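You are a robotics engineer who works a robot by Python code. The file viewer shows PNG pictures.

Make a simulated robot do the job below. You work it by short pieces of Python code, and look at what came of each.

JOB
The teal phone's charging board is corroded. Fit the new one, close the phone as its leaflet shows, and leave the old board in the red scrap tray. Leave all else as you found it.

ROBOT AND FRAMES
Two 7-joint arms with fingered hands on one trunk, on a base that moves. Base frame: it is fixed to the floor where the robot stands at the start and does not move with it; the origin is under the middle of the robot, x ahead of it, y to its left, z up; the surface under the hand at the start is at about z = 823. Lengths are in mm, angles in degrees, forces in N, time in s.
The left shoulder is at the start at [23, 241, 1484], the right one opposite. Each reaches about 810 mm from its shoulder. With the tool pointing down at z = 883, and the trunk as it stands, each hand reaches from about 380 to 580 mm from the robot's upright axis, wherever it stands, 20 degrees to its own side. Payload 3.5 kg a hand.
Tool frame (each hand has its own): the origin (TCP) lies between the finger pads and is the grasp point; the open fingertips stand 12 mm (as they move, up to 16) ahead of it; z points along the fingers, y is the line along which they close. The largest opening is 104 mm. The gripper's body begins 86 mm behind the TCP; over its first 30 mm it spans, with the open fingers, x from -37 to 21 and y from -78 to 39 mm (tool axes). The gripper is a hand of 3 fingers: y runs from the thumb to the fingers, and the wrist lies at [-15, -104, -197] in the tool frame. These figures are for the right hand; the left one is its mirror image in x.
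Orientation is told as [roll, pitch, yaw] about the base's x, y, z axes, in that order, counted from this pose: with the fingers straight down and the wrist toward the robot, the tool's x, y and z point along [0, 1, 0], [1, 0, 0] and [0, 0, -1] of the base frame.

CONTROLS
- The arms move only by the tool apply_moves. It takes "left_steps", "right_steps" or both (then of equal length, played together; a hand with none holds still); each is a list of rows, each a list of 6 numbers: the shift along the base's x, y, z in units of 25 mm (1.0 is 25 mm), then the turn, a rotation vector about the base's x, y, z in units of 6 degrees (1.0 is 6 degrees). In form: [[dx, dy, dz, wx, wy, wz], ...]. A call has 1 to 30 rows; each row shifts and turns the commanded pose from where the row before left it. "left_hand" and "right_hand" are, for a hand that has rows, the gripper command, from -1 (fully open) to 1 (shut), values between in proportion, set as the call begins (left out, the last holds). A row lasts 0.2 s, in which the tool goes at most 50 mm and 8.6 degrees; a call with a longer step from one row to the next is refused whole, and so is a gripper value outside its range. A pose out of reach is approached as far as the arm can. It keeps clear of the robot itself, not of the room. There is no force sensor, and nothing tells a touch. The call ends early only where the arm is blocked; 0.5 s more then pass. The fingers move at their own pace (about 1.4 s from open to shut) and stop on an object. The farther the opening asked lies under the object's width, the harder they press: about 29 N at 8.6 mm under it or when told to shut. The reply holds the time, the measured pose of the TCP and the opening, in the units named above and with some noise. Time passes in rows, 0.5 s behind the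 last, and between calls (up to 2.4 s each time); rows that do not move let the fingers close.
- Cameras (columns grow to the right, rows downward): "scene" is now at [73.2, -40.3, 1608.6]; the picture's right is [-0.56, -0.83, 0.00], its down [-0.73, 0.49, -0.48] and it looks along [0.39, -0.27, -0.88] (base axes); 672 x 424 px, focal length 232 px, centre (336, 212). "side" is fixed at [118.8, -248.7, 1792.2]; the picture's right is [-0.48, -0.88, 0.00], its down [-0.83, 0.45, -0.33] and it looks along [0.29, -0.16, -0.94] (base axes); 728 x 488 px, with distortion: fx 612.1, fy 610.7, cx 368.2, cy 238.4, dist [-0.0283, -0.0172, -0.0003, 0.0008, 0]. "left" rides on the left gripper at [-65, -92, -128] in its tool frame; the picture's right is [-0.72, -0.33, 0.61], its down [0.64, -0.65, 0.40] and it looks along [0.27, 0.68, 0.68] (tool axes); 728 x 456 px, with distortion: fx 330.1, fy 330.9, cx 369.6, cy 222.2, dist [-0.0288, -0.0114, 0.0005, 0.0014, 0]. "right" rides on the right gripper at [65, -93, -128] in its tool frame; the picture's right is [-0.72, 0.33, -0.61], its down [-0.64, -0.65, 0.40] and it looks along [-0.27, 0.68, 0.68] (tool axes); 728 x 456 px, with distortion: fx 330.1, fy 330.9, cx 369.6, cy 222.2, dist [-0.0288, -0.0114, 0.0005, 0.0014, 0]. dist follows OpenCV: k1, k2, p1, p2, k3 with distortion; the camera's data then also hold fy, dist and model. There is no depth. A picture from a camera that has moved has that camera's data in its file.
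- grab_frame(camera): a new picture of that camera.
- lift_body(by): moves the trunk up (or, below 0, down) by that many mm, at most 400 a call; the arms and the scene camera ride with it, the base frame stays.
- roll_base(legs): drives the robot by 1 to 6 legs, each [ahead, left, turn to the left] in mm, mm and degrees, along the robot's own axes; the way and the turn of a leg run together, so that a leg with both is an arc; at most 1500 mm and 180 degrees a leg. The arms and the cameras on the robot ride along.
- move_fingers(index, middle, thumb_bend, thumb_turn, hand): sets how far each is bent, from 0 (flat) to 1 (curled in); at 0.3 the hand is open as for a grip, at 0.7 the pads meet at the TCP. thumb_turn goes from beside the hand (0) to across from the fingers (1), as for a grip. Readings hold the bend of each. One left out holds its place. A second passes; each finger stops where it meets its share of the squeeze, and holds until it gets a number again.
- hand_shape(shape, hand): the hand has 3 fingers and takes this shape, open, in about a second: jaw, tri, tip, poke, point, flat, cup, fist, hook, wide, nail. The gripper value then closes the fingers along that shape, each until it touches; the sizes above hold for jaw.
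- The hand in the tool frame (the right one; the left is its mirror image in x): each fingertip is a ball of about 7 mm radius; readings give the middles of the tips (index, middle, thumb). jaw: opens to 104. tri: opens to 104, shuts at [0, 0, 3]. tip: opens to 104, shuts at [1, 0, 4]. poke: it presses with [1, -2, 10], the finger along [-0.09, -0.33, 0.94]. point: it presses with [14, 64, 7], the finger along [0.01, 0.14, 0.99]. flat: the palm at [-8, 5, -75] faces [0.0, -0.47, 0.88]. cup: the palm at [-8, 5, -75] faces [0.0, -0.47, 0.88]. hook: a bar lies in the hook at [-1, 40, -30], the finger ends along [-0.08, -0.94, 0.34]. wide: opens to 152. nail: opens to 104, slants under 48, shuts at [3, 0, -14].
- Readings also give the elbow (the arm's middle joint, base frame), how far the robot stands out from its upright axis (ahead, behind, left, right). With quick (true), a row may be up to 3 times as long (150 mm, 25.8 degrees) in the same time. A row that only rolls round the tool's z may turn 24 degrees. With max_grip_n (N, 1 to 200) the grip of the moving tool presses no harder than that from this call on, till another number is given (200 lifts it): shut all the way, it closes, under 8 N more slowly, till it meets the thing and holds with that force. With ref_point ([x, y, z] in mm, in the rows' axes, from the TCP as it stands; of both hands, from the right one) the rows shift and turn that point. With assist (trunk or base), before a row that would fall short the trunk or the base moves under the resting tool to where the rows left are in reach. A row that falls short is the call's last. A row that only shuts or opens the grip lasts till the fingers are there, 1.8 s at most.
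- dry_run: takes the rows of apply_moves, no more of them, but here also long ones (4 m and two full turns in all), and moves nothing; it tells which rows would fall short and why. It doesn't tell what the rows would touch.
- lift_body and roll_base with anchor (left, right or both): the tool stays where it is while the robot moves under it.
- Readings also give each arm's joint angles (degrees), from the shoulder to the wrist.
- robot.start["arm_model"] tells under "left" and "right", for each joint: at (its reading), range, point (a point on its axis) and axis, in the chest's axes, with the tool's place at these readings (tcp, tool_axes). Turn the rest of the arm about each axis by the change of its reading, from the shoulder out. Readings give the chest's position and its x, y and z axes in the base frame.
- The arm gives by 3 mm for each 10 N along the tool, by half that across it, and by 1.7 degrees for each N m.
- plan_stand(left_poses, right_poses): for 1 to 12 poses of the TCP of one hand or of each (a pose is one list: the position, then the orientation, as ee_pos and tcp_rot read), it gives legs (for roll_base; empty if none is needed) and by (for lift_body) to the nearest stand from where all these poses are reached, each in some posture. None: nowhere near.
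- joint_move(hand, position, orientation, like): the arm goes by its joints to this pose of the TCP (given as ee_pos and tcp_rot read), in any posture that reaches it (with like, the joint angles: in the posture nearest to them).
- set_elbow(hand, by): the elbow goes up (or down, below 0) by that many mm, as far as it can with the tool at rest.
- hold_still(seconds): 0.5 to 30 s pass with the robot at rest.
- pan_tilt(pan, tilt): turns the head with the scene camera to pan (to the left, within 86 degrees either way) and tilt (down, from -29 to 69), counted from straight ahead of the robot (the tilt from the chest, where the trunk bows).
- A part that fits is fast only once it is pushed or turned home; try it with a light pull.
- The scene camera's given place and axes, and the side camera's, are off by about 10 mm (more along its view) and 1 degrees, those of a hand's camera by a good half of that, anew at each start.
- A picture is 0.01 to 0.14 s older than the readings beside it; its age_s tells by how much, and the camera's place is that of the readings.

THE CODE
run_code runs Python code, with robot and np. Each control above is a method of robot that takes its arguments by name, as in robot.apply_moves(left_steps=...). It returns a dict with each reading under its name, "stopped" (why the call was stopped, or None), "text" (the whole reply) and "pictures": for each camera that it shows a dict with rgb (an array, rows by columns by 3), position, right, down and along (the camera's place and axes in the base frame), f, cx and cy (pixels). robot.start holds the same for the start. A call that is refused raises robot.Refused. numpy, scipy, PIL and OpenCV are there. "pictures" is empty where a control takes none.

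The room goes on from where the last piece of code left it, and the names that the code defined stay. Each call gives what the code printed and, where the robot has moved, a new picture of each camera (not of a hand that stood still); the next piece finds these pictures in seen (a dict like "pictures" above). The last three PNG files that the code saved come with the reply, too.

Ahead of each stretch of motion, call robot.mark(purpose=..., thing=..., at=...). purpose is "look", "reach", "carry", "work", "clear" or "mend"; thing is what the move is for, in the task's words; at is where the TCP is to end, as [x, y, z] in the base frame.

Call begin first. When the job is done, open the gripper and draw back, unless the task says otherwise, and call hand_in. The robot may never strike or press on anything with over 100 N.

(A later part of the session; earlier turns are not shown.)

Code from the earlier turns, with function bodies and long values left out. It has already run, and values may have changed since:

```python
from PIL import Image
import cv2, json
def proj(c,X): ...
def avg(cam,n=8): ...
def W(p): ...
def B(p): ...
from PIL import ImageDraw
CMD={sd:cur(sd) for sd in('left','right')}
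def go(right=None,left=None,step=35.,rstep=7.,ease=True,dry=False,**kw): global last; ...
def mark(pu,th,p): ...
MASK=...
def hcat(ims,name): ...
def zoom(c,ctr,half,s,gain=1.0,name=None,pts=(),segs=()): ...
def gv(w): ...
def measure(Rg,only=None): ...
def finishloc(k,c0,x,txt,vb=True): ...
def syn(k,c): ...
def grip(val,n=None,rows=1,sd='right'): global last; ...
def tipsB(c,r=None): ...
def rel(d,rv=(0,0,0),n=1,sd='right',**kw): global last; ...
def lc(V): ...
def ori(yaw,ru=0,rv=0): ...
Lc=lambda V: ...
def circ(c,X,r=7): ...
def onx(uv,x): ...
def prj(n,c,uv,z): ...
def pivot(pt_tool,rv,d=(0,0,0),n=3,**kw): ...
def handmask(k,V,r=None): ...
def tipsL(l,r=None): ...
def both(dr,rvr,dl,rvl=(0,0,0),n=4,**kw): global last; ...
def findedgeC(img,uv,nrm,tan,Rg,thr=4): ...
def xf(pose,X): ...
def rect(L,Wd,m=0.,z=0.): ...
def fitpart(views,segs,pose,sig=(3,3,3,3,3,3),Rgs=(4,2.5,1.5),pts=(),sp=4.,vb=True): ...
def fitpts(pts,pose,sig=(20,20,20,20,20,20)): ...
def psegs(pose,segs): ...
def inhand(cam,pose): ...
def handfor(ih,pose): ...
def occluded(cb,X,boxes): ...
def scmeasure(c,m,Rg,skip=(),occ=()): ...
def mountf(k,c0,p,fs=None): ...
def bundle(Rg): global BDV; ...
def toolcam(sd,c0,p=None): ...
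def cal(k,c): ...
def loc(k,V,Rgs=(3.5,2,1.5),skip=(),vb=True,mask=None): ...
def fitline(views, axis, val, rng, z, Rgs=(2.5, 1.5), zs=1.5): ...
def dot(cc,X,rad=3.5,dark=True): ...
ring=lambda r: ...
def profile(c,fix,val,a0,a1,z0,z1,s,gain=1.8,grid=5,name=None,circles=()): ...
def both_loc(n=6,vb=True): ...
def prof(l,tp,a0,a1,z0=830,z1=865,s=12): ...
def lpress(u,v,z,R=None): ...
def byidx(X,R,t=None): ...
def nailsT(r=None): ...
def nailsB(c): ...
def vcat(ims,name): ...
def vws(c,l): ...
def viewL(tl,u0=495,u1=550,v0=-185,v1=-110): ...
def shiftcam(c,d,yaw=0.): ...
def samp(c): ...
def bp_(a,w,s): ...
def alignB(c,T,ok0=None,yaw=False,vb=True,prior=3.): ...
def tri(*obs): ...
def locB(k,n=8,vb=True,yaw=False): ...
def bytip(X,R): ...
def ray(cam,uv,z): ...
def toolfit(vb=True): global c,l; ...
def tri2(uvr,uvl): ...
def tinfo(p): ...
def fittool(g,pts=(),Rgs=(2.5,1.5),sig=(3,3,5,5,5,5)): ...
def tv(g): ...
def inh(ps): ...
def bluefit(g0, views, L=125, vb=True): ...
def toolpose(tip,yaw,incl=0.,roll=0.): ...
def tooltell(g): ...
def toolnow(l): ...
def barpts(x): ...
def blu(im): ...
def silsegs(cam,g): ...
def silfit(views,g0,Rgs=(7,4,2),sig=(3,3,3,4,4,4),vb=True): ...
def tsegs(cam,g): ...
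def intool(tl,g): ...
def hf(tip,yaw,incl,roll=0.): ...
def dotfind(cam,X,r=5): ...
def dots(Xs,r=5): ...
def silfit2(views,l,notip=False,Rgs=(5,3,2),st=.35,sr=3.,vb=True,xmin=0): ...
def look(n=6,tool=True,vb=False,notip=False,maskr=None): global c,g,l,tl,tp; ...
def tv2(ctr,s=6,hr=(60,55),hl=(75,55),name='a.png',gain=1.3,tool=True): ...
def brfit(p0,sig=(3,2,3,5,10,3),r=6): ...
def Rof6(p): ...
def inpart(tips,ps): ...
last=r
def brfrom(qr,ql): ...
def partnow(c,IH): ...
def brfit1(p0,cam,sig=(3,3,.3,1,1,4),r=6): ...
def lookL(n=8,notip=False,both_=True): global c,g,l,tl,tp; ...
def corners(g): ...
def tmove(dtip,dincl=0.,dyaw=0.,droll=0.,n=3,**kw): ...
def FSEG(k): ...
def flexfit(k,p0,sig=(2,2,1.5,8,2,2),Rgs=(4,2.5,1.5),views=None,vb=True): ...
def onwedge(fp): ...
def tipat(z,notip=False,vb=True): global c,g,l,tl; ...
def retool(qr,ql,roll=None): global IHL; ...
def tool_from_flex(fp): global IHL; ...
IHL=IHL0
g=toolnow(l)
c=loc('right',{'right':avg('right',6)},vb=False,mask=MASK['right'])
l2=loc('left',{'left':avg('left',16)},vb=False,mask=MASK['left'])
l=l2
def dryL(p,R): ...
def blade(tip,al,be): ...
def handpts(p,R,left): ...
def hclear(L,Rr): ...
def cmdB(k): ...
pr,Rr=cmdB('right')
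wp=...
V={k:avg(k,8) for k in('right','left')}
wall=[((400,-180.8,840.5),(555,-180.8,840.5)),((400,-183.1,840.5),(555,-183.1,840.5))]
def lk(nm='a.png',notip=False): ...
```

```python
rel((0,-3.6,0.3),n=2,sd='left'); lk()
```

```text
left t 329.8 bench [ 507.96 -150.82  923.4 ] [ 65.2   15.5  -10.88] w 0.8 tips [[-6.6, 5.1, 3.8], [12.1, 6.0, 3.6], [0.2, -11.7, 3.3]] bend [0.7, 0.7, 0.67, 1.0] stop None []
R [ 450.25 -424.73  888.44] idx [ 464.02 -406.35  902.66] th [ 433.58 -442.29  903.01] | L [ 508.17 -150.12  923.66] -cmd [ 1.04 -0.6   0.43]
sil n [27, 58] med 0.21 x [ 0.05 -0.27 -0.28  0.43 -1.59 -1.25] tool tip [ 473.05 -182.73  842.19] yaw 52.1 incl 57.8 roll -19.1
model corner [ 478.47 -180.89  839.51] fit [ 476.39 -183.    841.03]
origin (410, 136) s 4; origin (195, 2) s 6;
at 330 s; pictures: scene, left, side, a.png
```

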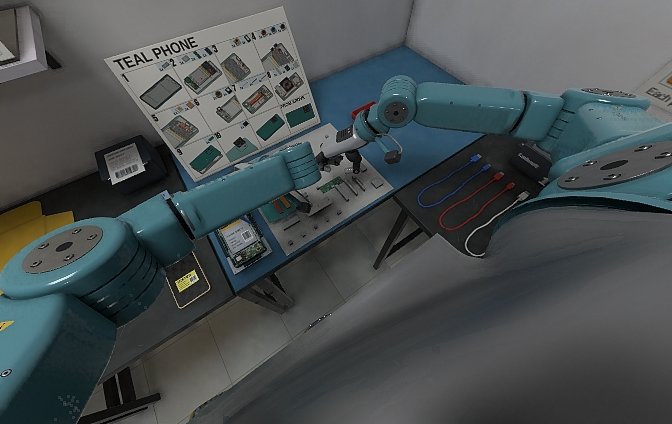

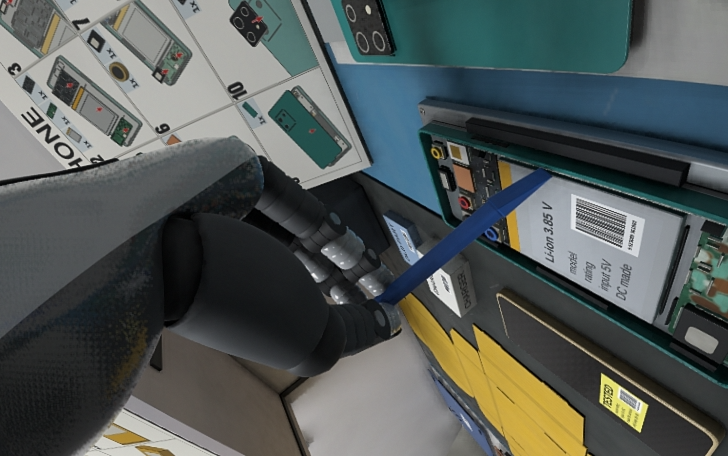

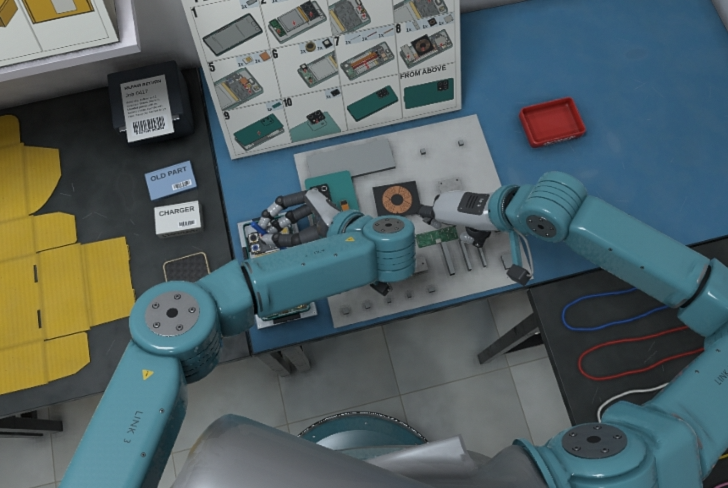

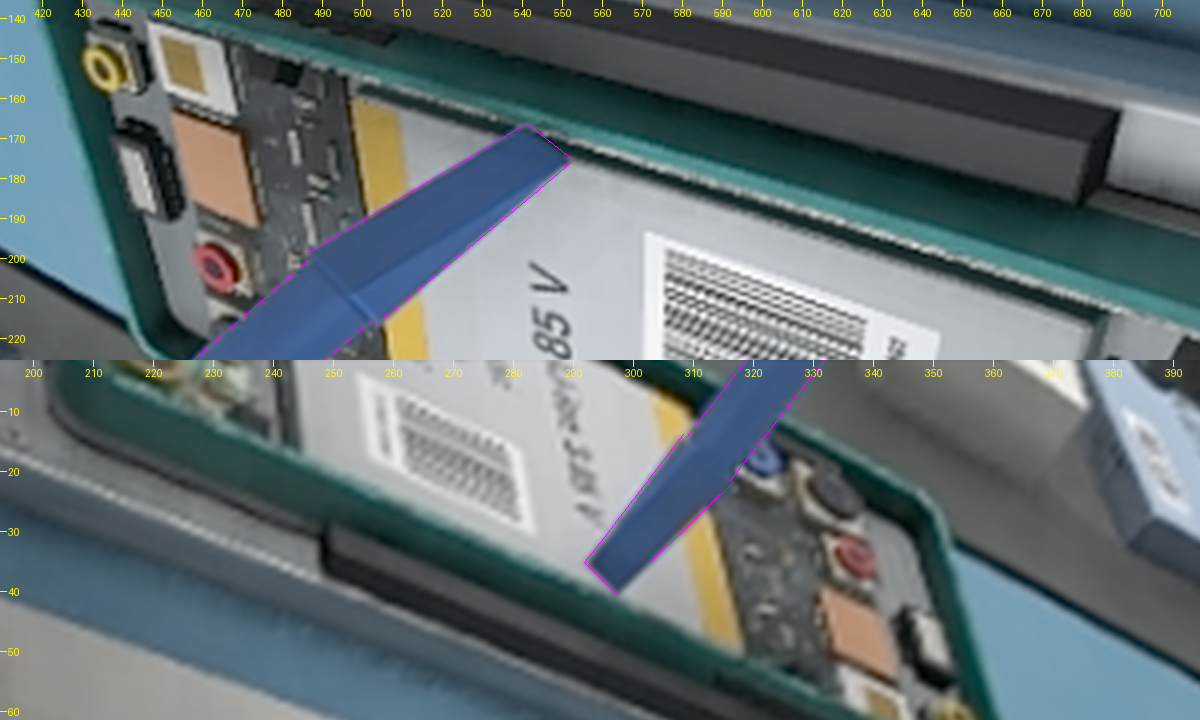

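```python
V={k:avg(k,24) for k in('right','left')}
c=loc('right',V,vb=False,mask=handmask('right',V)); l=loc('left',V,vb=False,mask=MASK['left'])
wall=[((460,-181,840.5),(495,-181,840.5)),((460,-183.3,840.5),(495,-183.3,840.5))]
hcat([zoom(l,(543,169),(18,14),22,1.7),zoom(c,(296,37),(14,14),22,1.7)],'a.png')
hcat([zoom(l,(543,169),(18,14),22,1.7,segs=wall),zoom(c,(296,37),(14,14),22,1.7,segs=wall)],'b.png')
print(last['left_fingertips'],V['left']['r'].get('left_fingertips'))
```

```text
origin (525, 155) s 22; origin (282, 23) s 22; origin (525, 155) s 22; origin (282, 23) s 22; [[-6.6, 5.1, 3.8], [12.1, 6.0, 3.6], [0.2, -11.7, 3.3]] None
at 330 s; pictures: a.png, b.png
```

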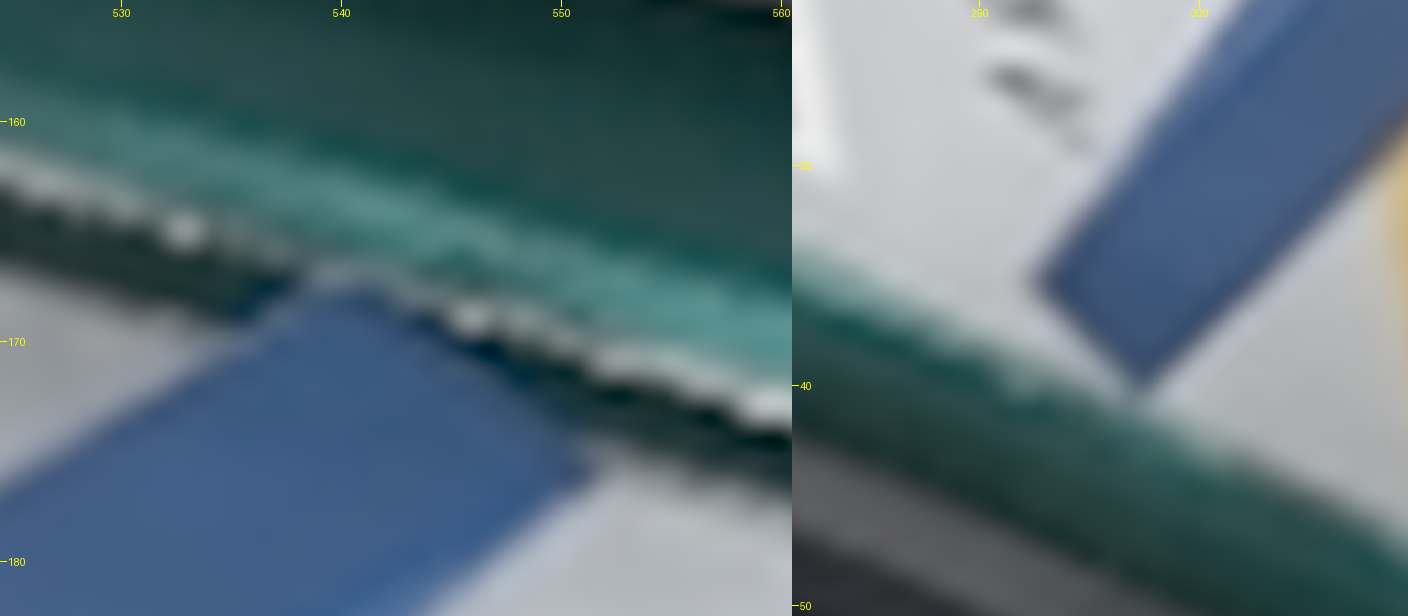

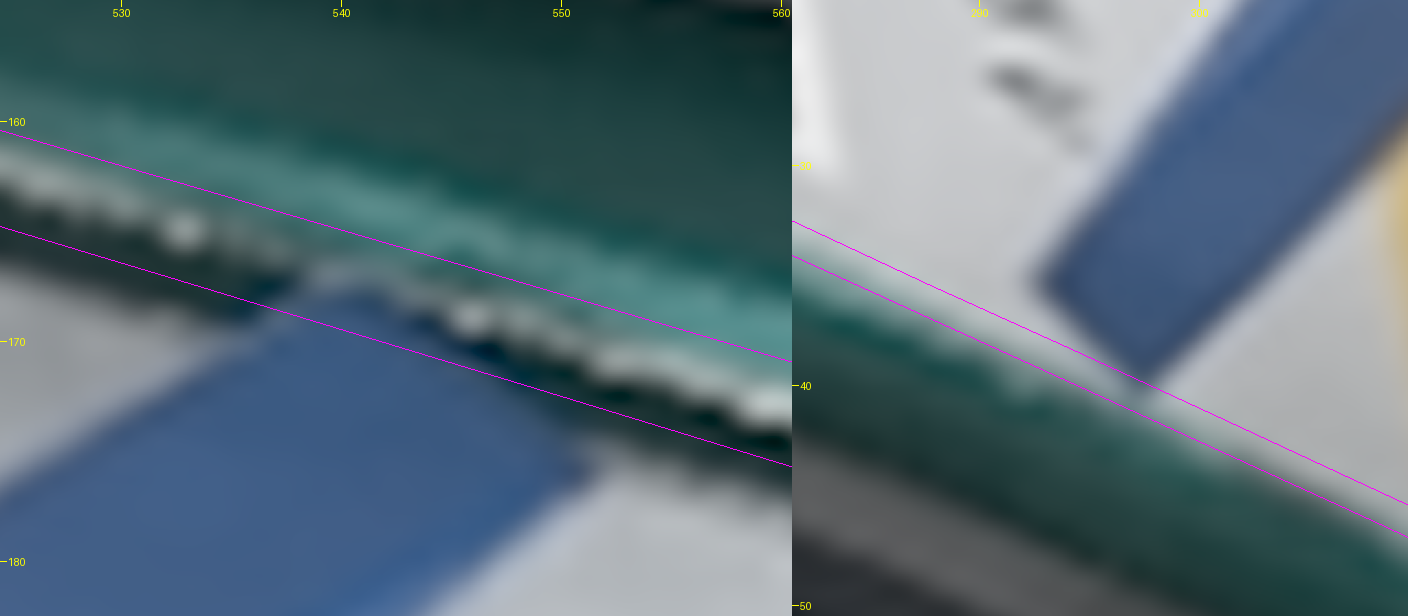

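```python
def vz(cam,u0,u1,v0=-190,v1=-168,z0=830,z1=845,s=40):
    vv=v0+(np.arange(int((v1-v0)*s/4))+.5)*4/s; zz=z1-(np.arange(int((z1-z0)*s/4))+.5)*4/s; Vv,Z=np.meshgrid(vv,zz); acc=0; us=np.linspace(u0,u1,12)
    for u in us:
        uv=proj(cam,W(np.stack([np.full_like(Vv,u),Vv,Z],-1).reshape(-1,3))).reshape(*Vv.shape,2).astype(np.float32); acc=acc+cv2.remap(cam['fl'].astype(np.float32),uv[...,0],uv[...,1],cv2.INTER_CUBIC)
    o=cv2.resize(acc/len(us),None,fx=4,fy=4,interpolation=cv2.INTER_LINEAR); return np.clip(255*(np.clip(o,0,255)/255)**(1/1.4),0,255)
def gridvz(o,v0=-190,v1=-168,z0=830,z1=845,s=40):
    im=Image.fromarray(o.astype(np.uint8)); d=ImageDraw.Draw(im)
    for v in range(v0,v1,2):
        d.text(((v-v0)*s-10,2),str(v),fill=(255,255,0))
        for z in range(z0,z1): x,y=(v-v0)*s,(z1-z)*s; d.line([(x-3,y),(x+3,y)],fill=(255,0,255)); d.line([(x,y-3),(x,y+3)],fill=(255,0,255))
    for z in range(z0,z1): d.text((2,(z1-z)*s-5),str(z),fill=(255,255,0))
    return im
A=vz(l2,452,464); Bq=vz(l,452,464)
vcat([gridvz(A),gridvz(Bq)],'a.png'); gridvz((A+Bq)/2).save('b.png')
```

```text
at 330 s; pictures: a.png, b.png
```

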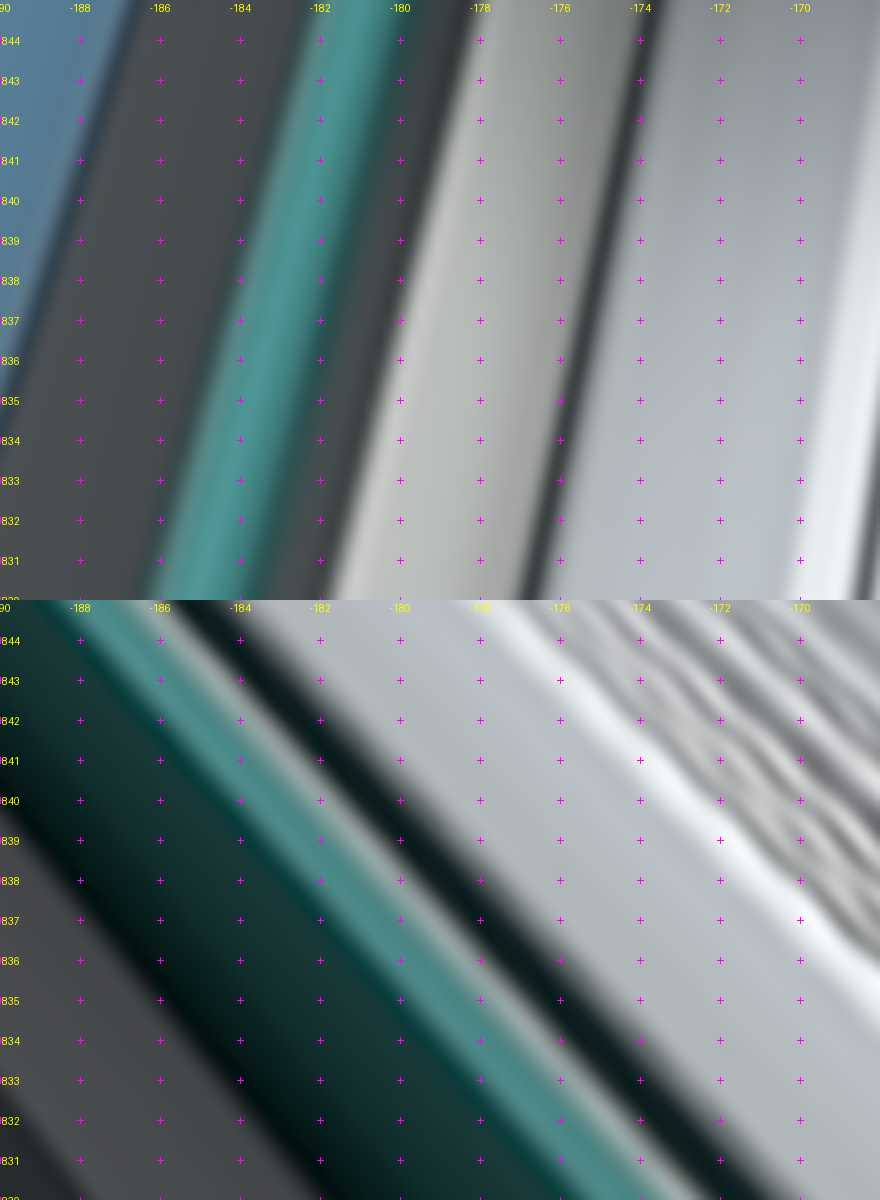

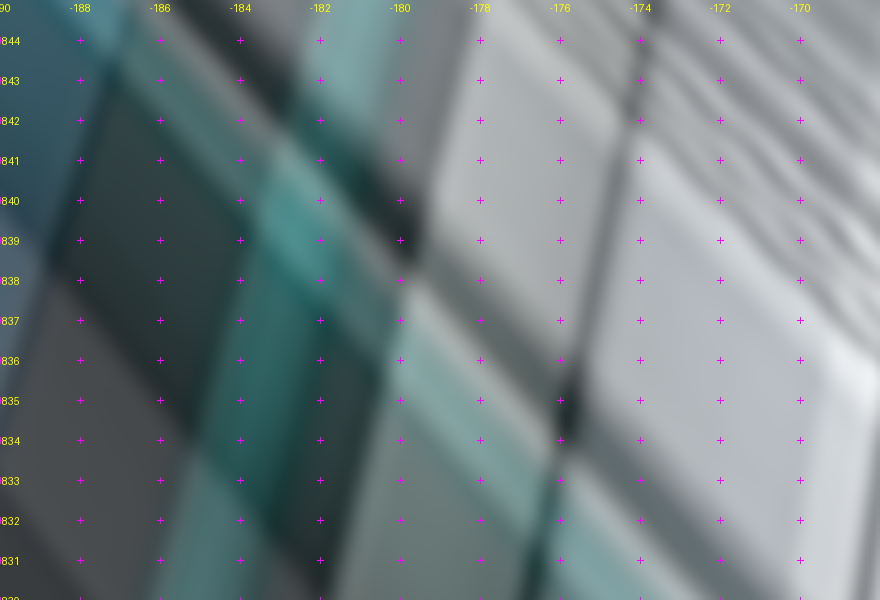

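```python
def lk2():
    global c,l
    V={k:avg(k,14) for k in('right','left')}
    c=loc('right',V,vb=False,mask=handmask('right',V)); l=loc('left',V,vb=False,mask=MASK['left'])
    print('L',l['tcp'],'-cmd',l['tcp']-B(CMD['left'][0]),'model corner',corners(toolnow(l))[0])
    vcat([hcat([zoom(l,(543,169),(22,14),16,1.7),zoom(c,(296,37),(15,14),16,1.7)],None),zoom(l,(470,-177,839),(148,45),4,1.5)],'a.png')
rel((0,0,-2.2),n=2,sd='left')
```

```text
left t 330.5 bench [ 508.08 -149.34  921.3 ] [ 65.2   15.4  -10.78] w 0.1 tips [[-6.6, 5.1, 3.8], [12.1, 6.0, 3.6], [0.2, -11.7, 3.3]] bend [0.7, 0.7, 0.67, 1.0] stop None []
at 331 s; pictures: scene, side
```

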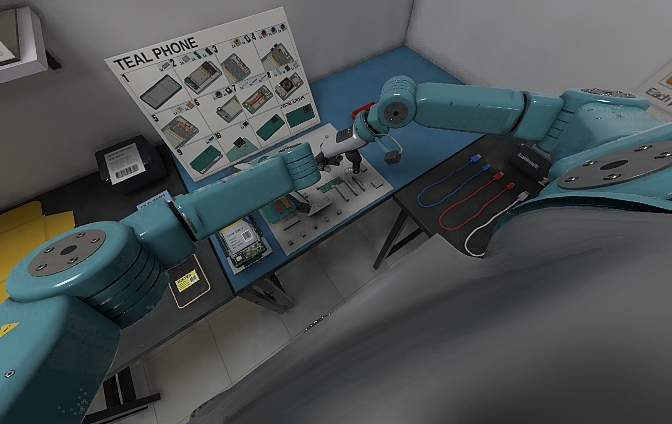

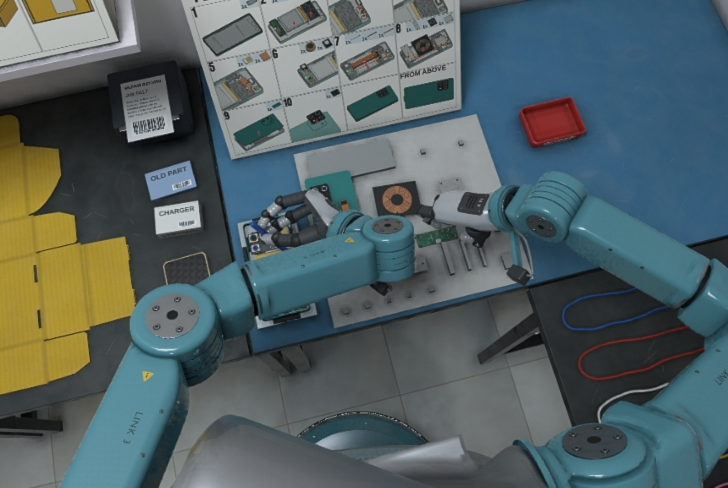

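```python
def hc(ims):
    o=Image.new('RGB',(sum(i.width for i in ims),max(i.height for i in ims))); x=0
    for i in ims: o.paste(i,(x,0)); x+=i.width
    return o
def lk2():
    global c,l
    V={k:avg(k,14) for k in('right','left')}
    c=loc('right',V,vb=False,mask=handmask('right',V)); l=loc('left',V,vb=False,mask=MASK['left'])
    print('L',l['tcp'],'-cmd',l['tcp']-B(CMD['left'][0]),'model corner',corners(toolnow(l))[0])
    vcat([hc([zoom(l,(543,169),(22,14),16,1.7),zoom(c,(296,37),(15,14),16,1.7)]),zoom(l,(470,-177,839),(148,45),4,1.5)],'a.png')
lk2()
```

```text
L [ 508.16 -149.76  922.81] -cmd [ 1.03 -0.24  1.78] model corner [ 478.67 -180.62  838.61]
origin (521, 155) s 16; origin (281, 23) s 16; origin (411, 137) s 4;
at 331 s; pictures: a.png
```

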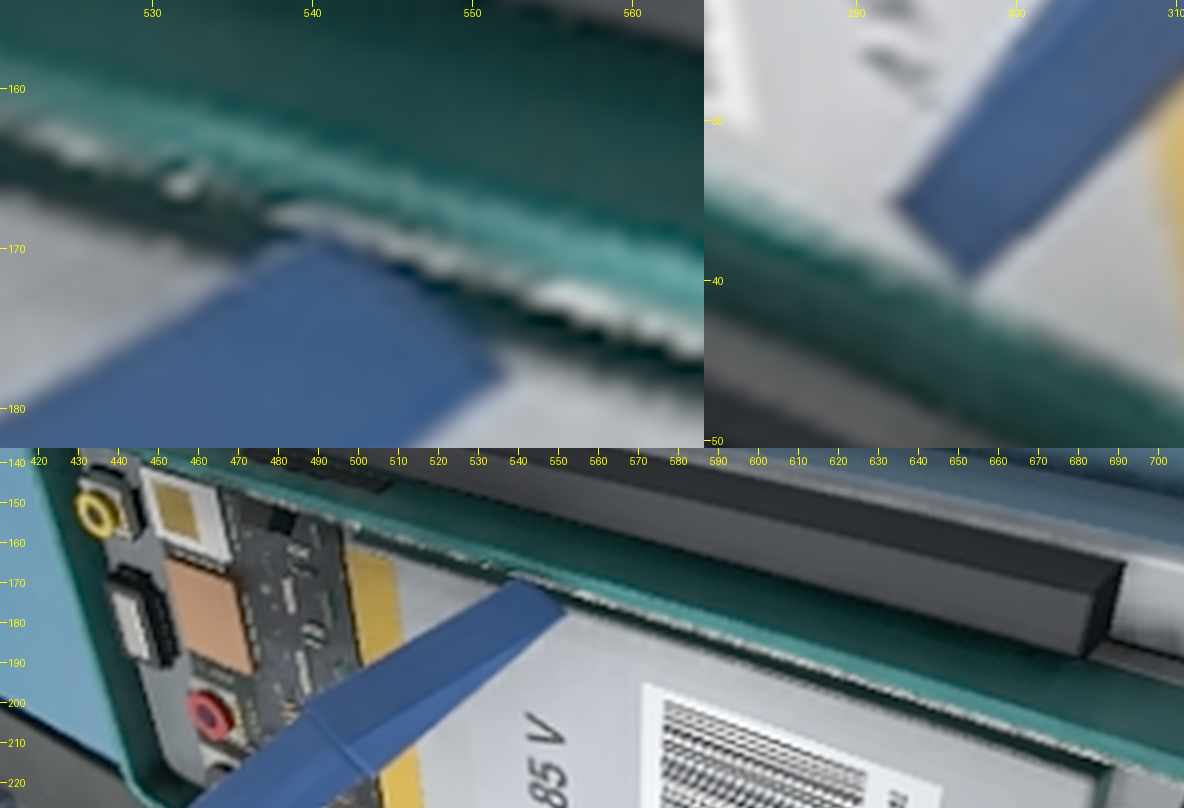

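```python
rel((0,2.0,0),n=2,sd='left'); lk2()
```

```text
left t 331.4 bench [ 508.43 -148.32  921.6 ] [ 65.2   15.4  -10.88] w 0.1 tips [[-6.6, 5.1, 3.8], [12.1, 6.0, 3.6], [0.2, -11.7, 3.3]] bend [0.7, 0.7, 0.67, 1.0] stop None []
L [ 509.47 -148.06  921.57] -cmd [ 2.34 -0.54  0.55] model corner [ 479.85 -178.86  837.41]
origin (521, 155) s 16; origin (281, 23) s 16; origin (411, 136) s 4;
at 331 s; pictures: scene, side, a.png
```

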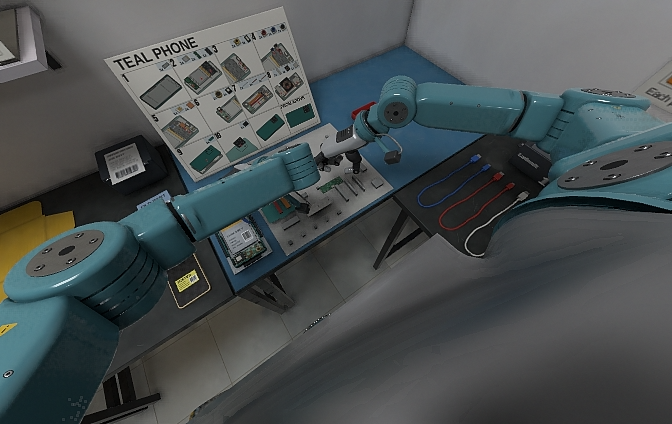

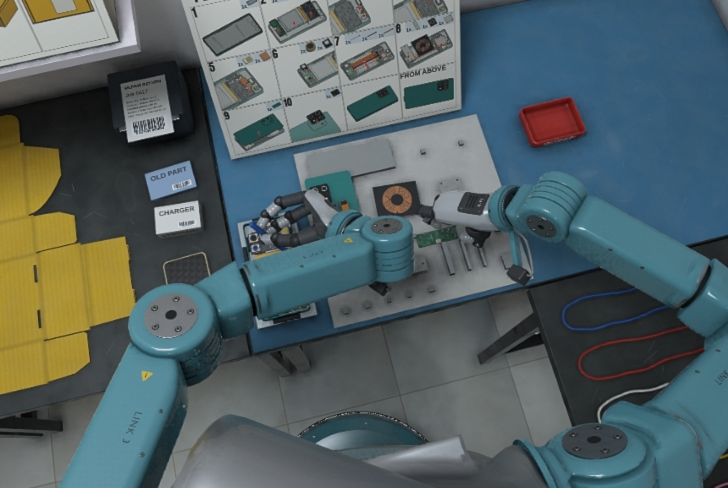

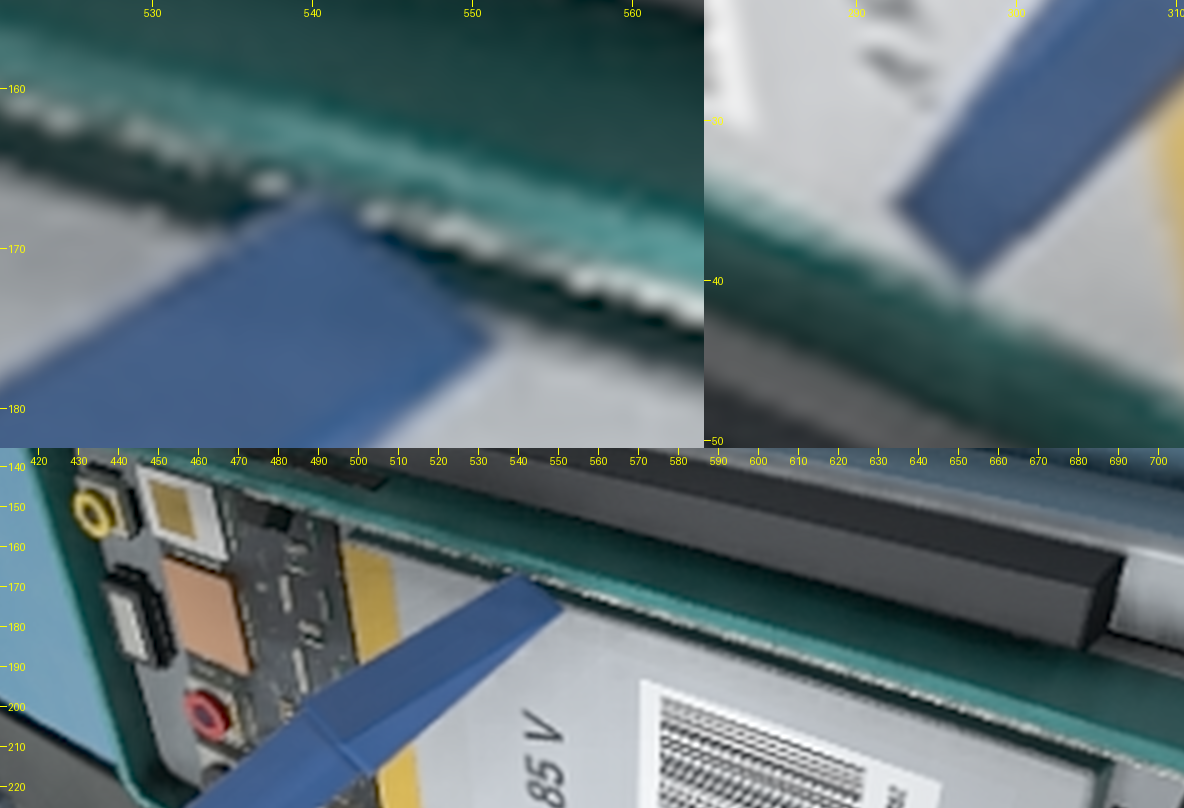

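```python
for i in range(3):
    look(12); print('   offset',corners(g)[0]-corners(toolnow(l))[0],'fit',corners(g)[0],'px',proj(c,W(corners(g))).round(2).tolist(),'model px',proj(c,W(corners(toolnow(l)))).round(2).tolist())
hcat([zoom(l,(515,-177,837),(22,16),16,1.8),zoom(l,(421,-177,837),(22,16),16,1.8)],'a.png')
zoom(c,(310,25),(40,25),14,1.5,'b.png',segs=tsegs(c,toolnow(l)))
```

```text
R [ 450.15 -424.69  888.44] idx [ 463.92 -406.31  902.66] th [ 433.48 -442.25  903.  ] | L [ 509.47 -148.05  921.57] -cmd [ 2.35 -0.53  0.54]
sil n [27, 59] med 0.21 x [-0.31 -0.29 -0.28  0.12 -3.31 -2.62] tool tip [ 472.57 -182.99  842.32] yaw 52.2 incl 55.6 roll -20.4
   offset [-3.97 -4.43  3.68] fit [ 475.89 -183.28  841.08] px [[296.96, 40.62], [291.78, 35.23]] model px [[298.14, 42.07], [292.89, 37.1]]
R [ 450.15 -424.69  888.44] idx [ 463.92 -406.31  902.66] th [ 433.48 -442.26  903.  ] | L [ 509.47 -148.05  921.57] -cmd [ 2.34 -0.54  0.54]
sil n [27, 58] med 0.21 x [-0.31 -0.29 -0.28  0.1  -3.32 -2.62] tool tip [ 472.57 -183.    842.32] yaw 52.2 incl 55.6 roll -20.4
   offset [-3.97 -4.43  3.68] fit [ 475.89 -183.28  841.09] px [[296.96, 40.62], [291.79, 35.23]] model px [[298.14, 42.07], [292.89, 37.1]]
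R [ 450.15 -424.69  888.44] idx [ 463.92 -406.31  902.66] th [ 433.48 -442.26  903.  ] | L [ 509.47 -148.05  921.57] -cmd [ 2.34 -0.53  0.54]
sil n [27, 60] med 0.21 x [-0.32 -0.3  -0.29  0.28 -3.37 -2.64] tool tip [ 472.54 -183.06  842.37] yaw 52.2 incl 55.6 roll -20.3
   offset [-4.   -4.5   3.73] fit [ 475.86 -183.36  841.14] px [[296.97, 40.62], [291.79, 35.22]] model px [[298.14, 42.07], [292.89, 37.1]]
origin (456, 136) s 16; origin (695, 212) s 16; origin (270, 0) s 14;
at 331 s; pictures: a.png, b.png
```

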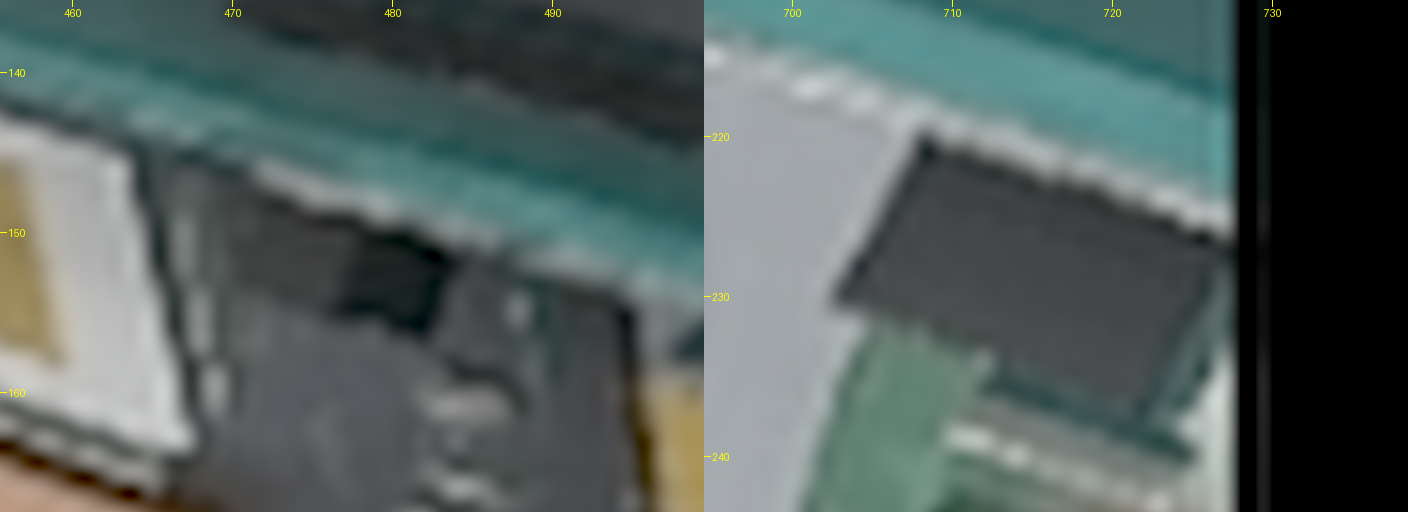

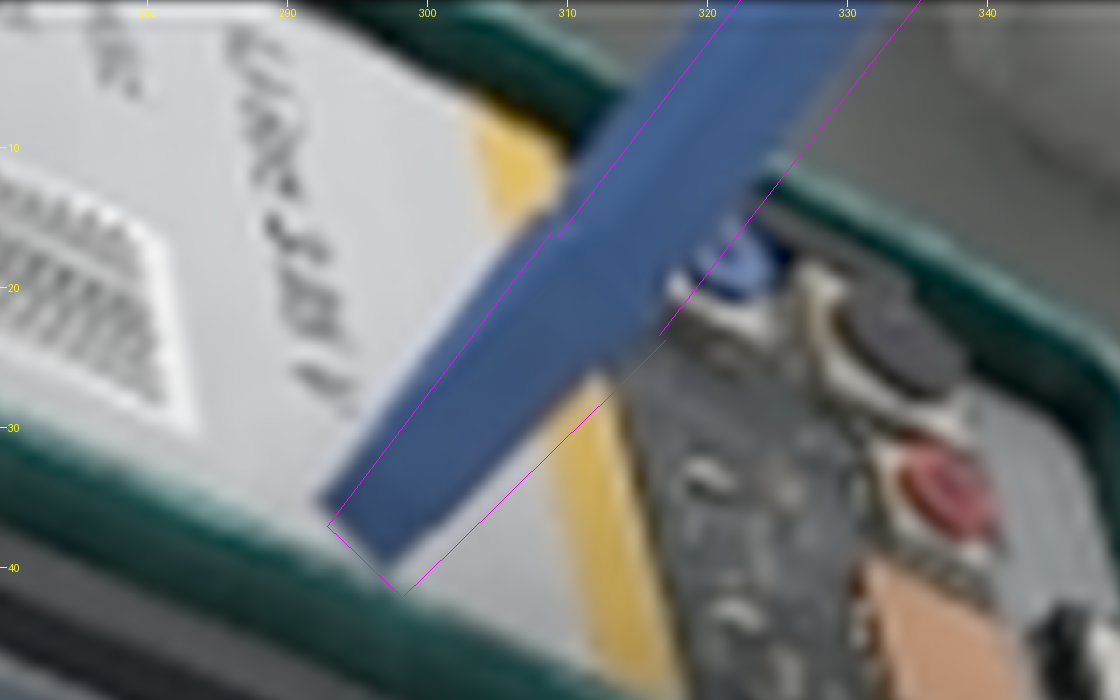

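```python
rel((0,1.0,3.0),n=2,sd='left')
def lk3():
    look(12); m=toolnow(l); print('   model',corners(m)[0],'fit',corners(g)[0],'offset',corners(g)[0]-corners(m)[0],'pxL fit',proj(l,W(corners(g))).round(2).tolist(),'model',proj(l,W(corners(m))).round(2).tolist())
    vcat([hc([zoom(l,(543,169),(22,14),16,1.7),zoom(c,(296,37),(15,14),16,1.7)]),zoom(l,(580,180),(148,60),4,1.5)],'a.png')
lk3()
```

```text
left t 332.4 bench [ 507.31 -146.03  923.8 ] [ 65.2   15.5  -10.88] w 1.2 tips [[-6.7, 4.8, 3.0], [10.3, 4.5, 4.0], [-1.3, -12.1, 2.8]] bend [0.7, 0.7, 0.67, 1.0] stop None []
R [ 450.2  -424.74  888.46] idx [ 463.97 -406.36  902.68] th [ 433.53 -442.3   903.02] | L [ 507.49 -146.66  923.72] -cmd [ 0.36 -0.14 -0.3 ]
sil n [24, 61] med 0.17 x [ 0.28 -0.13 -0.29  1.    0.04  0.62] tool tip [ 475.14 -177.27  840.12] yaw 53.1 incl 60.1 roll -17.2
   model [ 477.7  -177.63  839.68] fit [ 478.52 -177.53  839.07] offset [ 0.82  0.11 -0.61] pxL fit [[538.83, 166.74], [550.39, 175.0]] model [[539.59, 167.83], [550.99, 176.15]]
origin (521, 155) s 16; origin (281, 23) s 16; origin (432, 120) s 4;
at 332 s; pictures: scene, side, a.png
```

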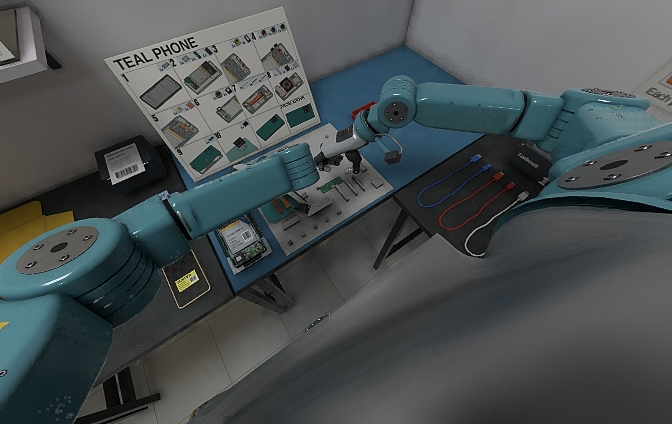

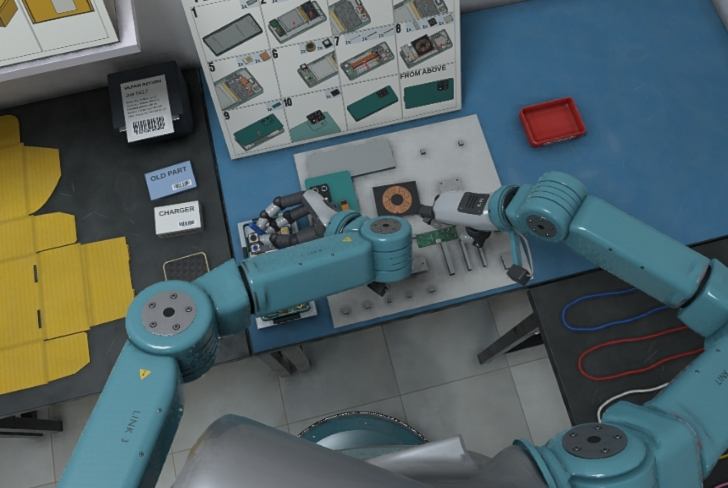

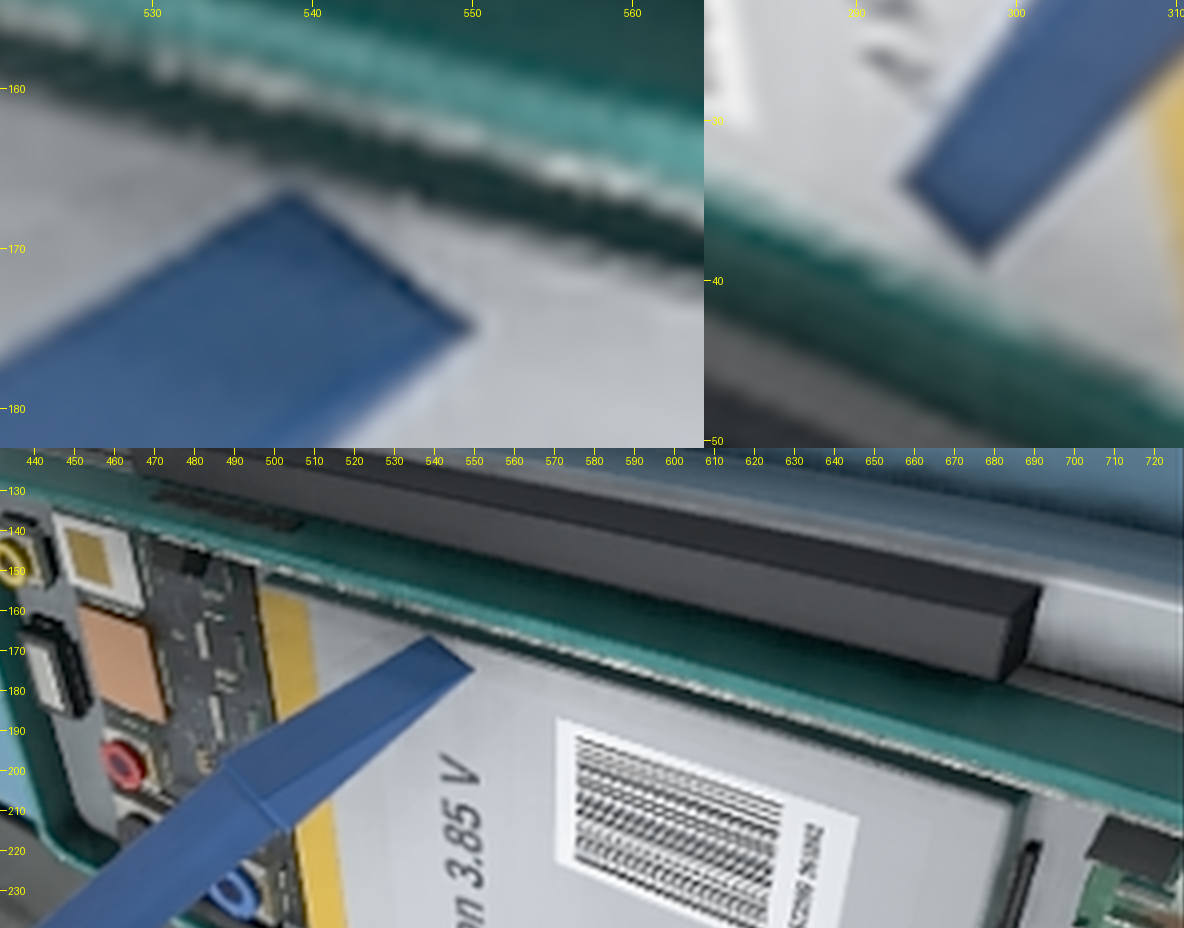

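```python
def path(ds,sd='left',step=2.5,**kw):
    p,R=cmdB(sd); wp=[]
    for d in ds: p=p+np.array(d,float); wp.append((p.copy(),R))
    return go(**{sd:wp},step=step,ease=False,**kw)
path([(0,1.3,-2),(0,0,-2.3),(0,-2.6,-.8)],step=2.0); lk3()
```

```text
left t 333.4 bench [ 507.54 -148.45  917.3 ] [ 65.1   15.4  -10.88] w 1.2 tips [[-6.7, 4.8, 3.0], [10.3, 4.5, 4.0], [-1.3, -12.1, 2.8]] bend [0.7, 0.7, 0.67, 1.0] stop None []
R [ 450.21 -424.73  888.57] idx [ 463.98 -406.35  902.8 ] th [ 433.54 -442.29  903.14] | L [ 507.24 -148.24  919.27] -cmd [ 0.11 -0.42  0.35]
sil n [22, 56] med 0.22 x [ 0.37 -0.14 -0.28  0.77  1.12  0.87] tool tip [ 475.26 -177.16  834.76] yaw 52.2 incl 61.2 roll -17.0
   model [ 477.57 -179.14  835.16] fit [ 478.64 -177.4   833.72] offset [ 1.07  1.74 -1.44] pxL fit [[539.82, 168.76], [551.33, 176.92]] model [[539.59, 167.83], [550.99, 176.15]]
origin (521, 155) s 16; origin (281, 23) s 16; origin (432, 120) s 4;
at 333 s; pictures: scene, left, side, a.png
```

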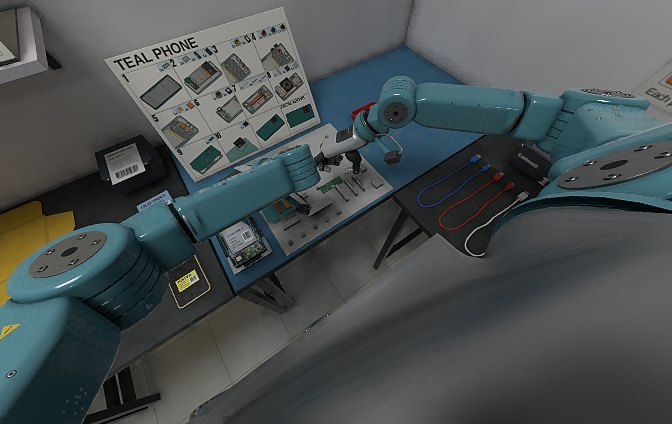

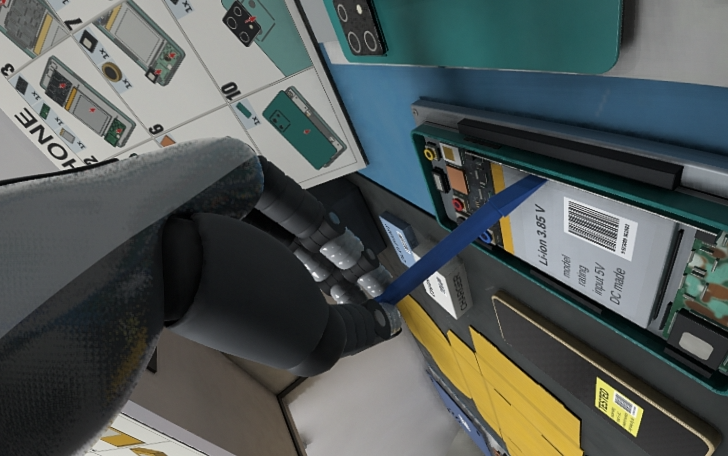

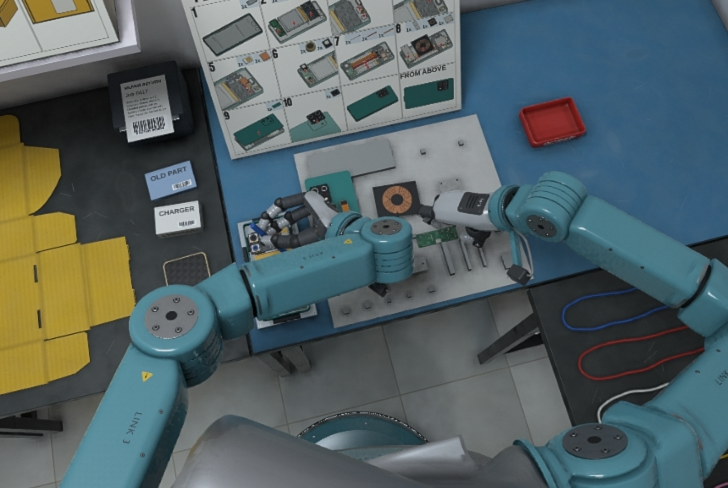

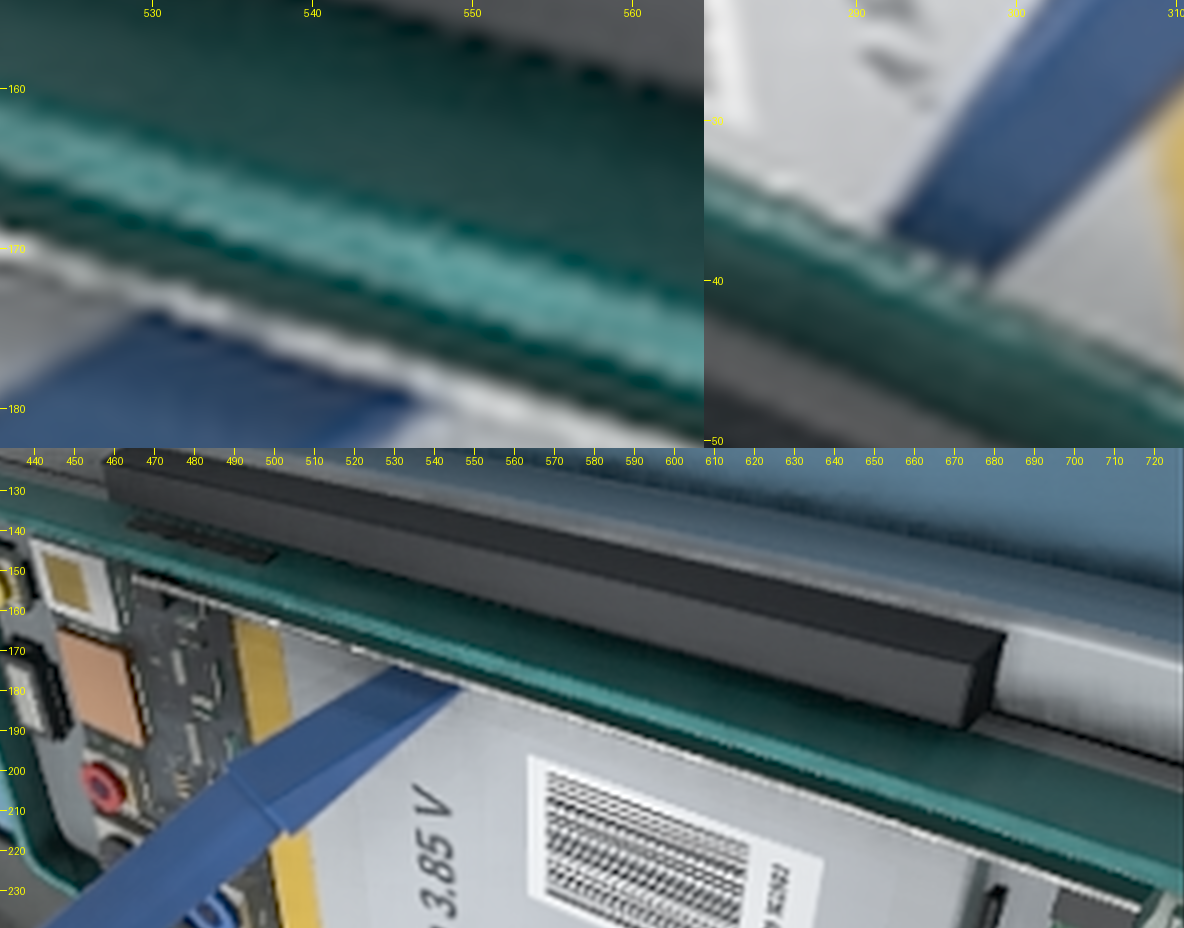

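```python
gridvz(vz(l,440,460)).save('b.png')
path([(0,1.9,1.0),(0,0.3,4.2)],step=2.5); lk3()
gridvz(vz(l,440,460)).save('c.png')
```

```text
left t 334.4 bench [ 506.81 -146.47  924.3 ] [ 65.2   15.4  -10.78] w 1.2 tips [[-6.7, 4.8, 3.0], [10.3, 4.5, 4.0], [-1.3, -12.1, 2.8]] bend [0.7, 0.7, 0.67, 1.0] stop None []
R [ 450.17 -424.73  888.49] idx [ 463.94 -406.35  902.71] th [ 433.5  -442.3   903.05] | L [ 507.35 -145.77  924.72] -cmd [ 0.22 -0.15  0.59]
sil n [23, 60] med 0.20 x [ 0.36 -0.15 -0.31  0.8   0.19  0.84] tool tip [ 475.37 -176.09  840.77] yaw 53.3 incl 60.4 roll -17.0
   model [ 477.66 -176.66  840.6 ] fit [ 478.75 -176.33  839.73] offset [ 1.09  0.33 -0.87] pxL fit [[538.7, 166.67], [550.26, 174.82]] model [[539.59, 167.83], [550.99, 176.15]]
origin (521, 155) s 16; origin (281, 23) s 16; origin (432, 120) s 4;
at 334 s; pictures: scene, left, side, b.png, a.png, c.png
```

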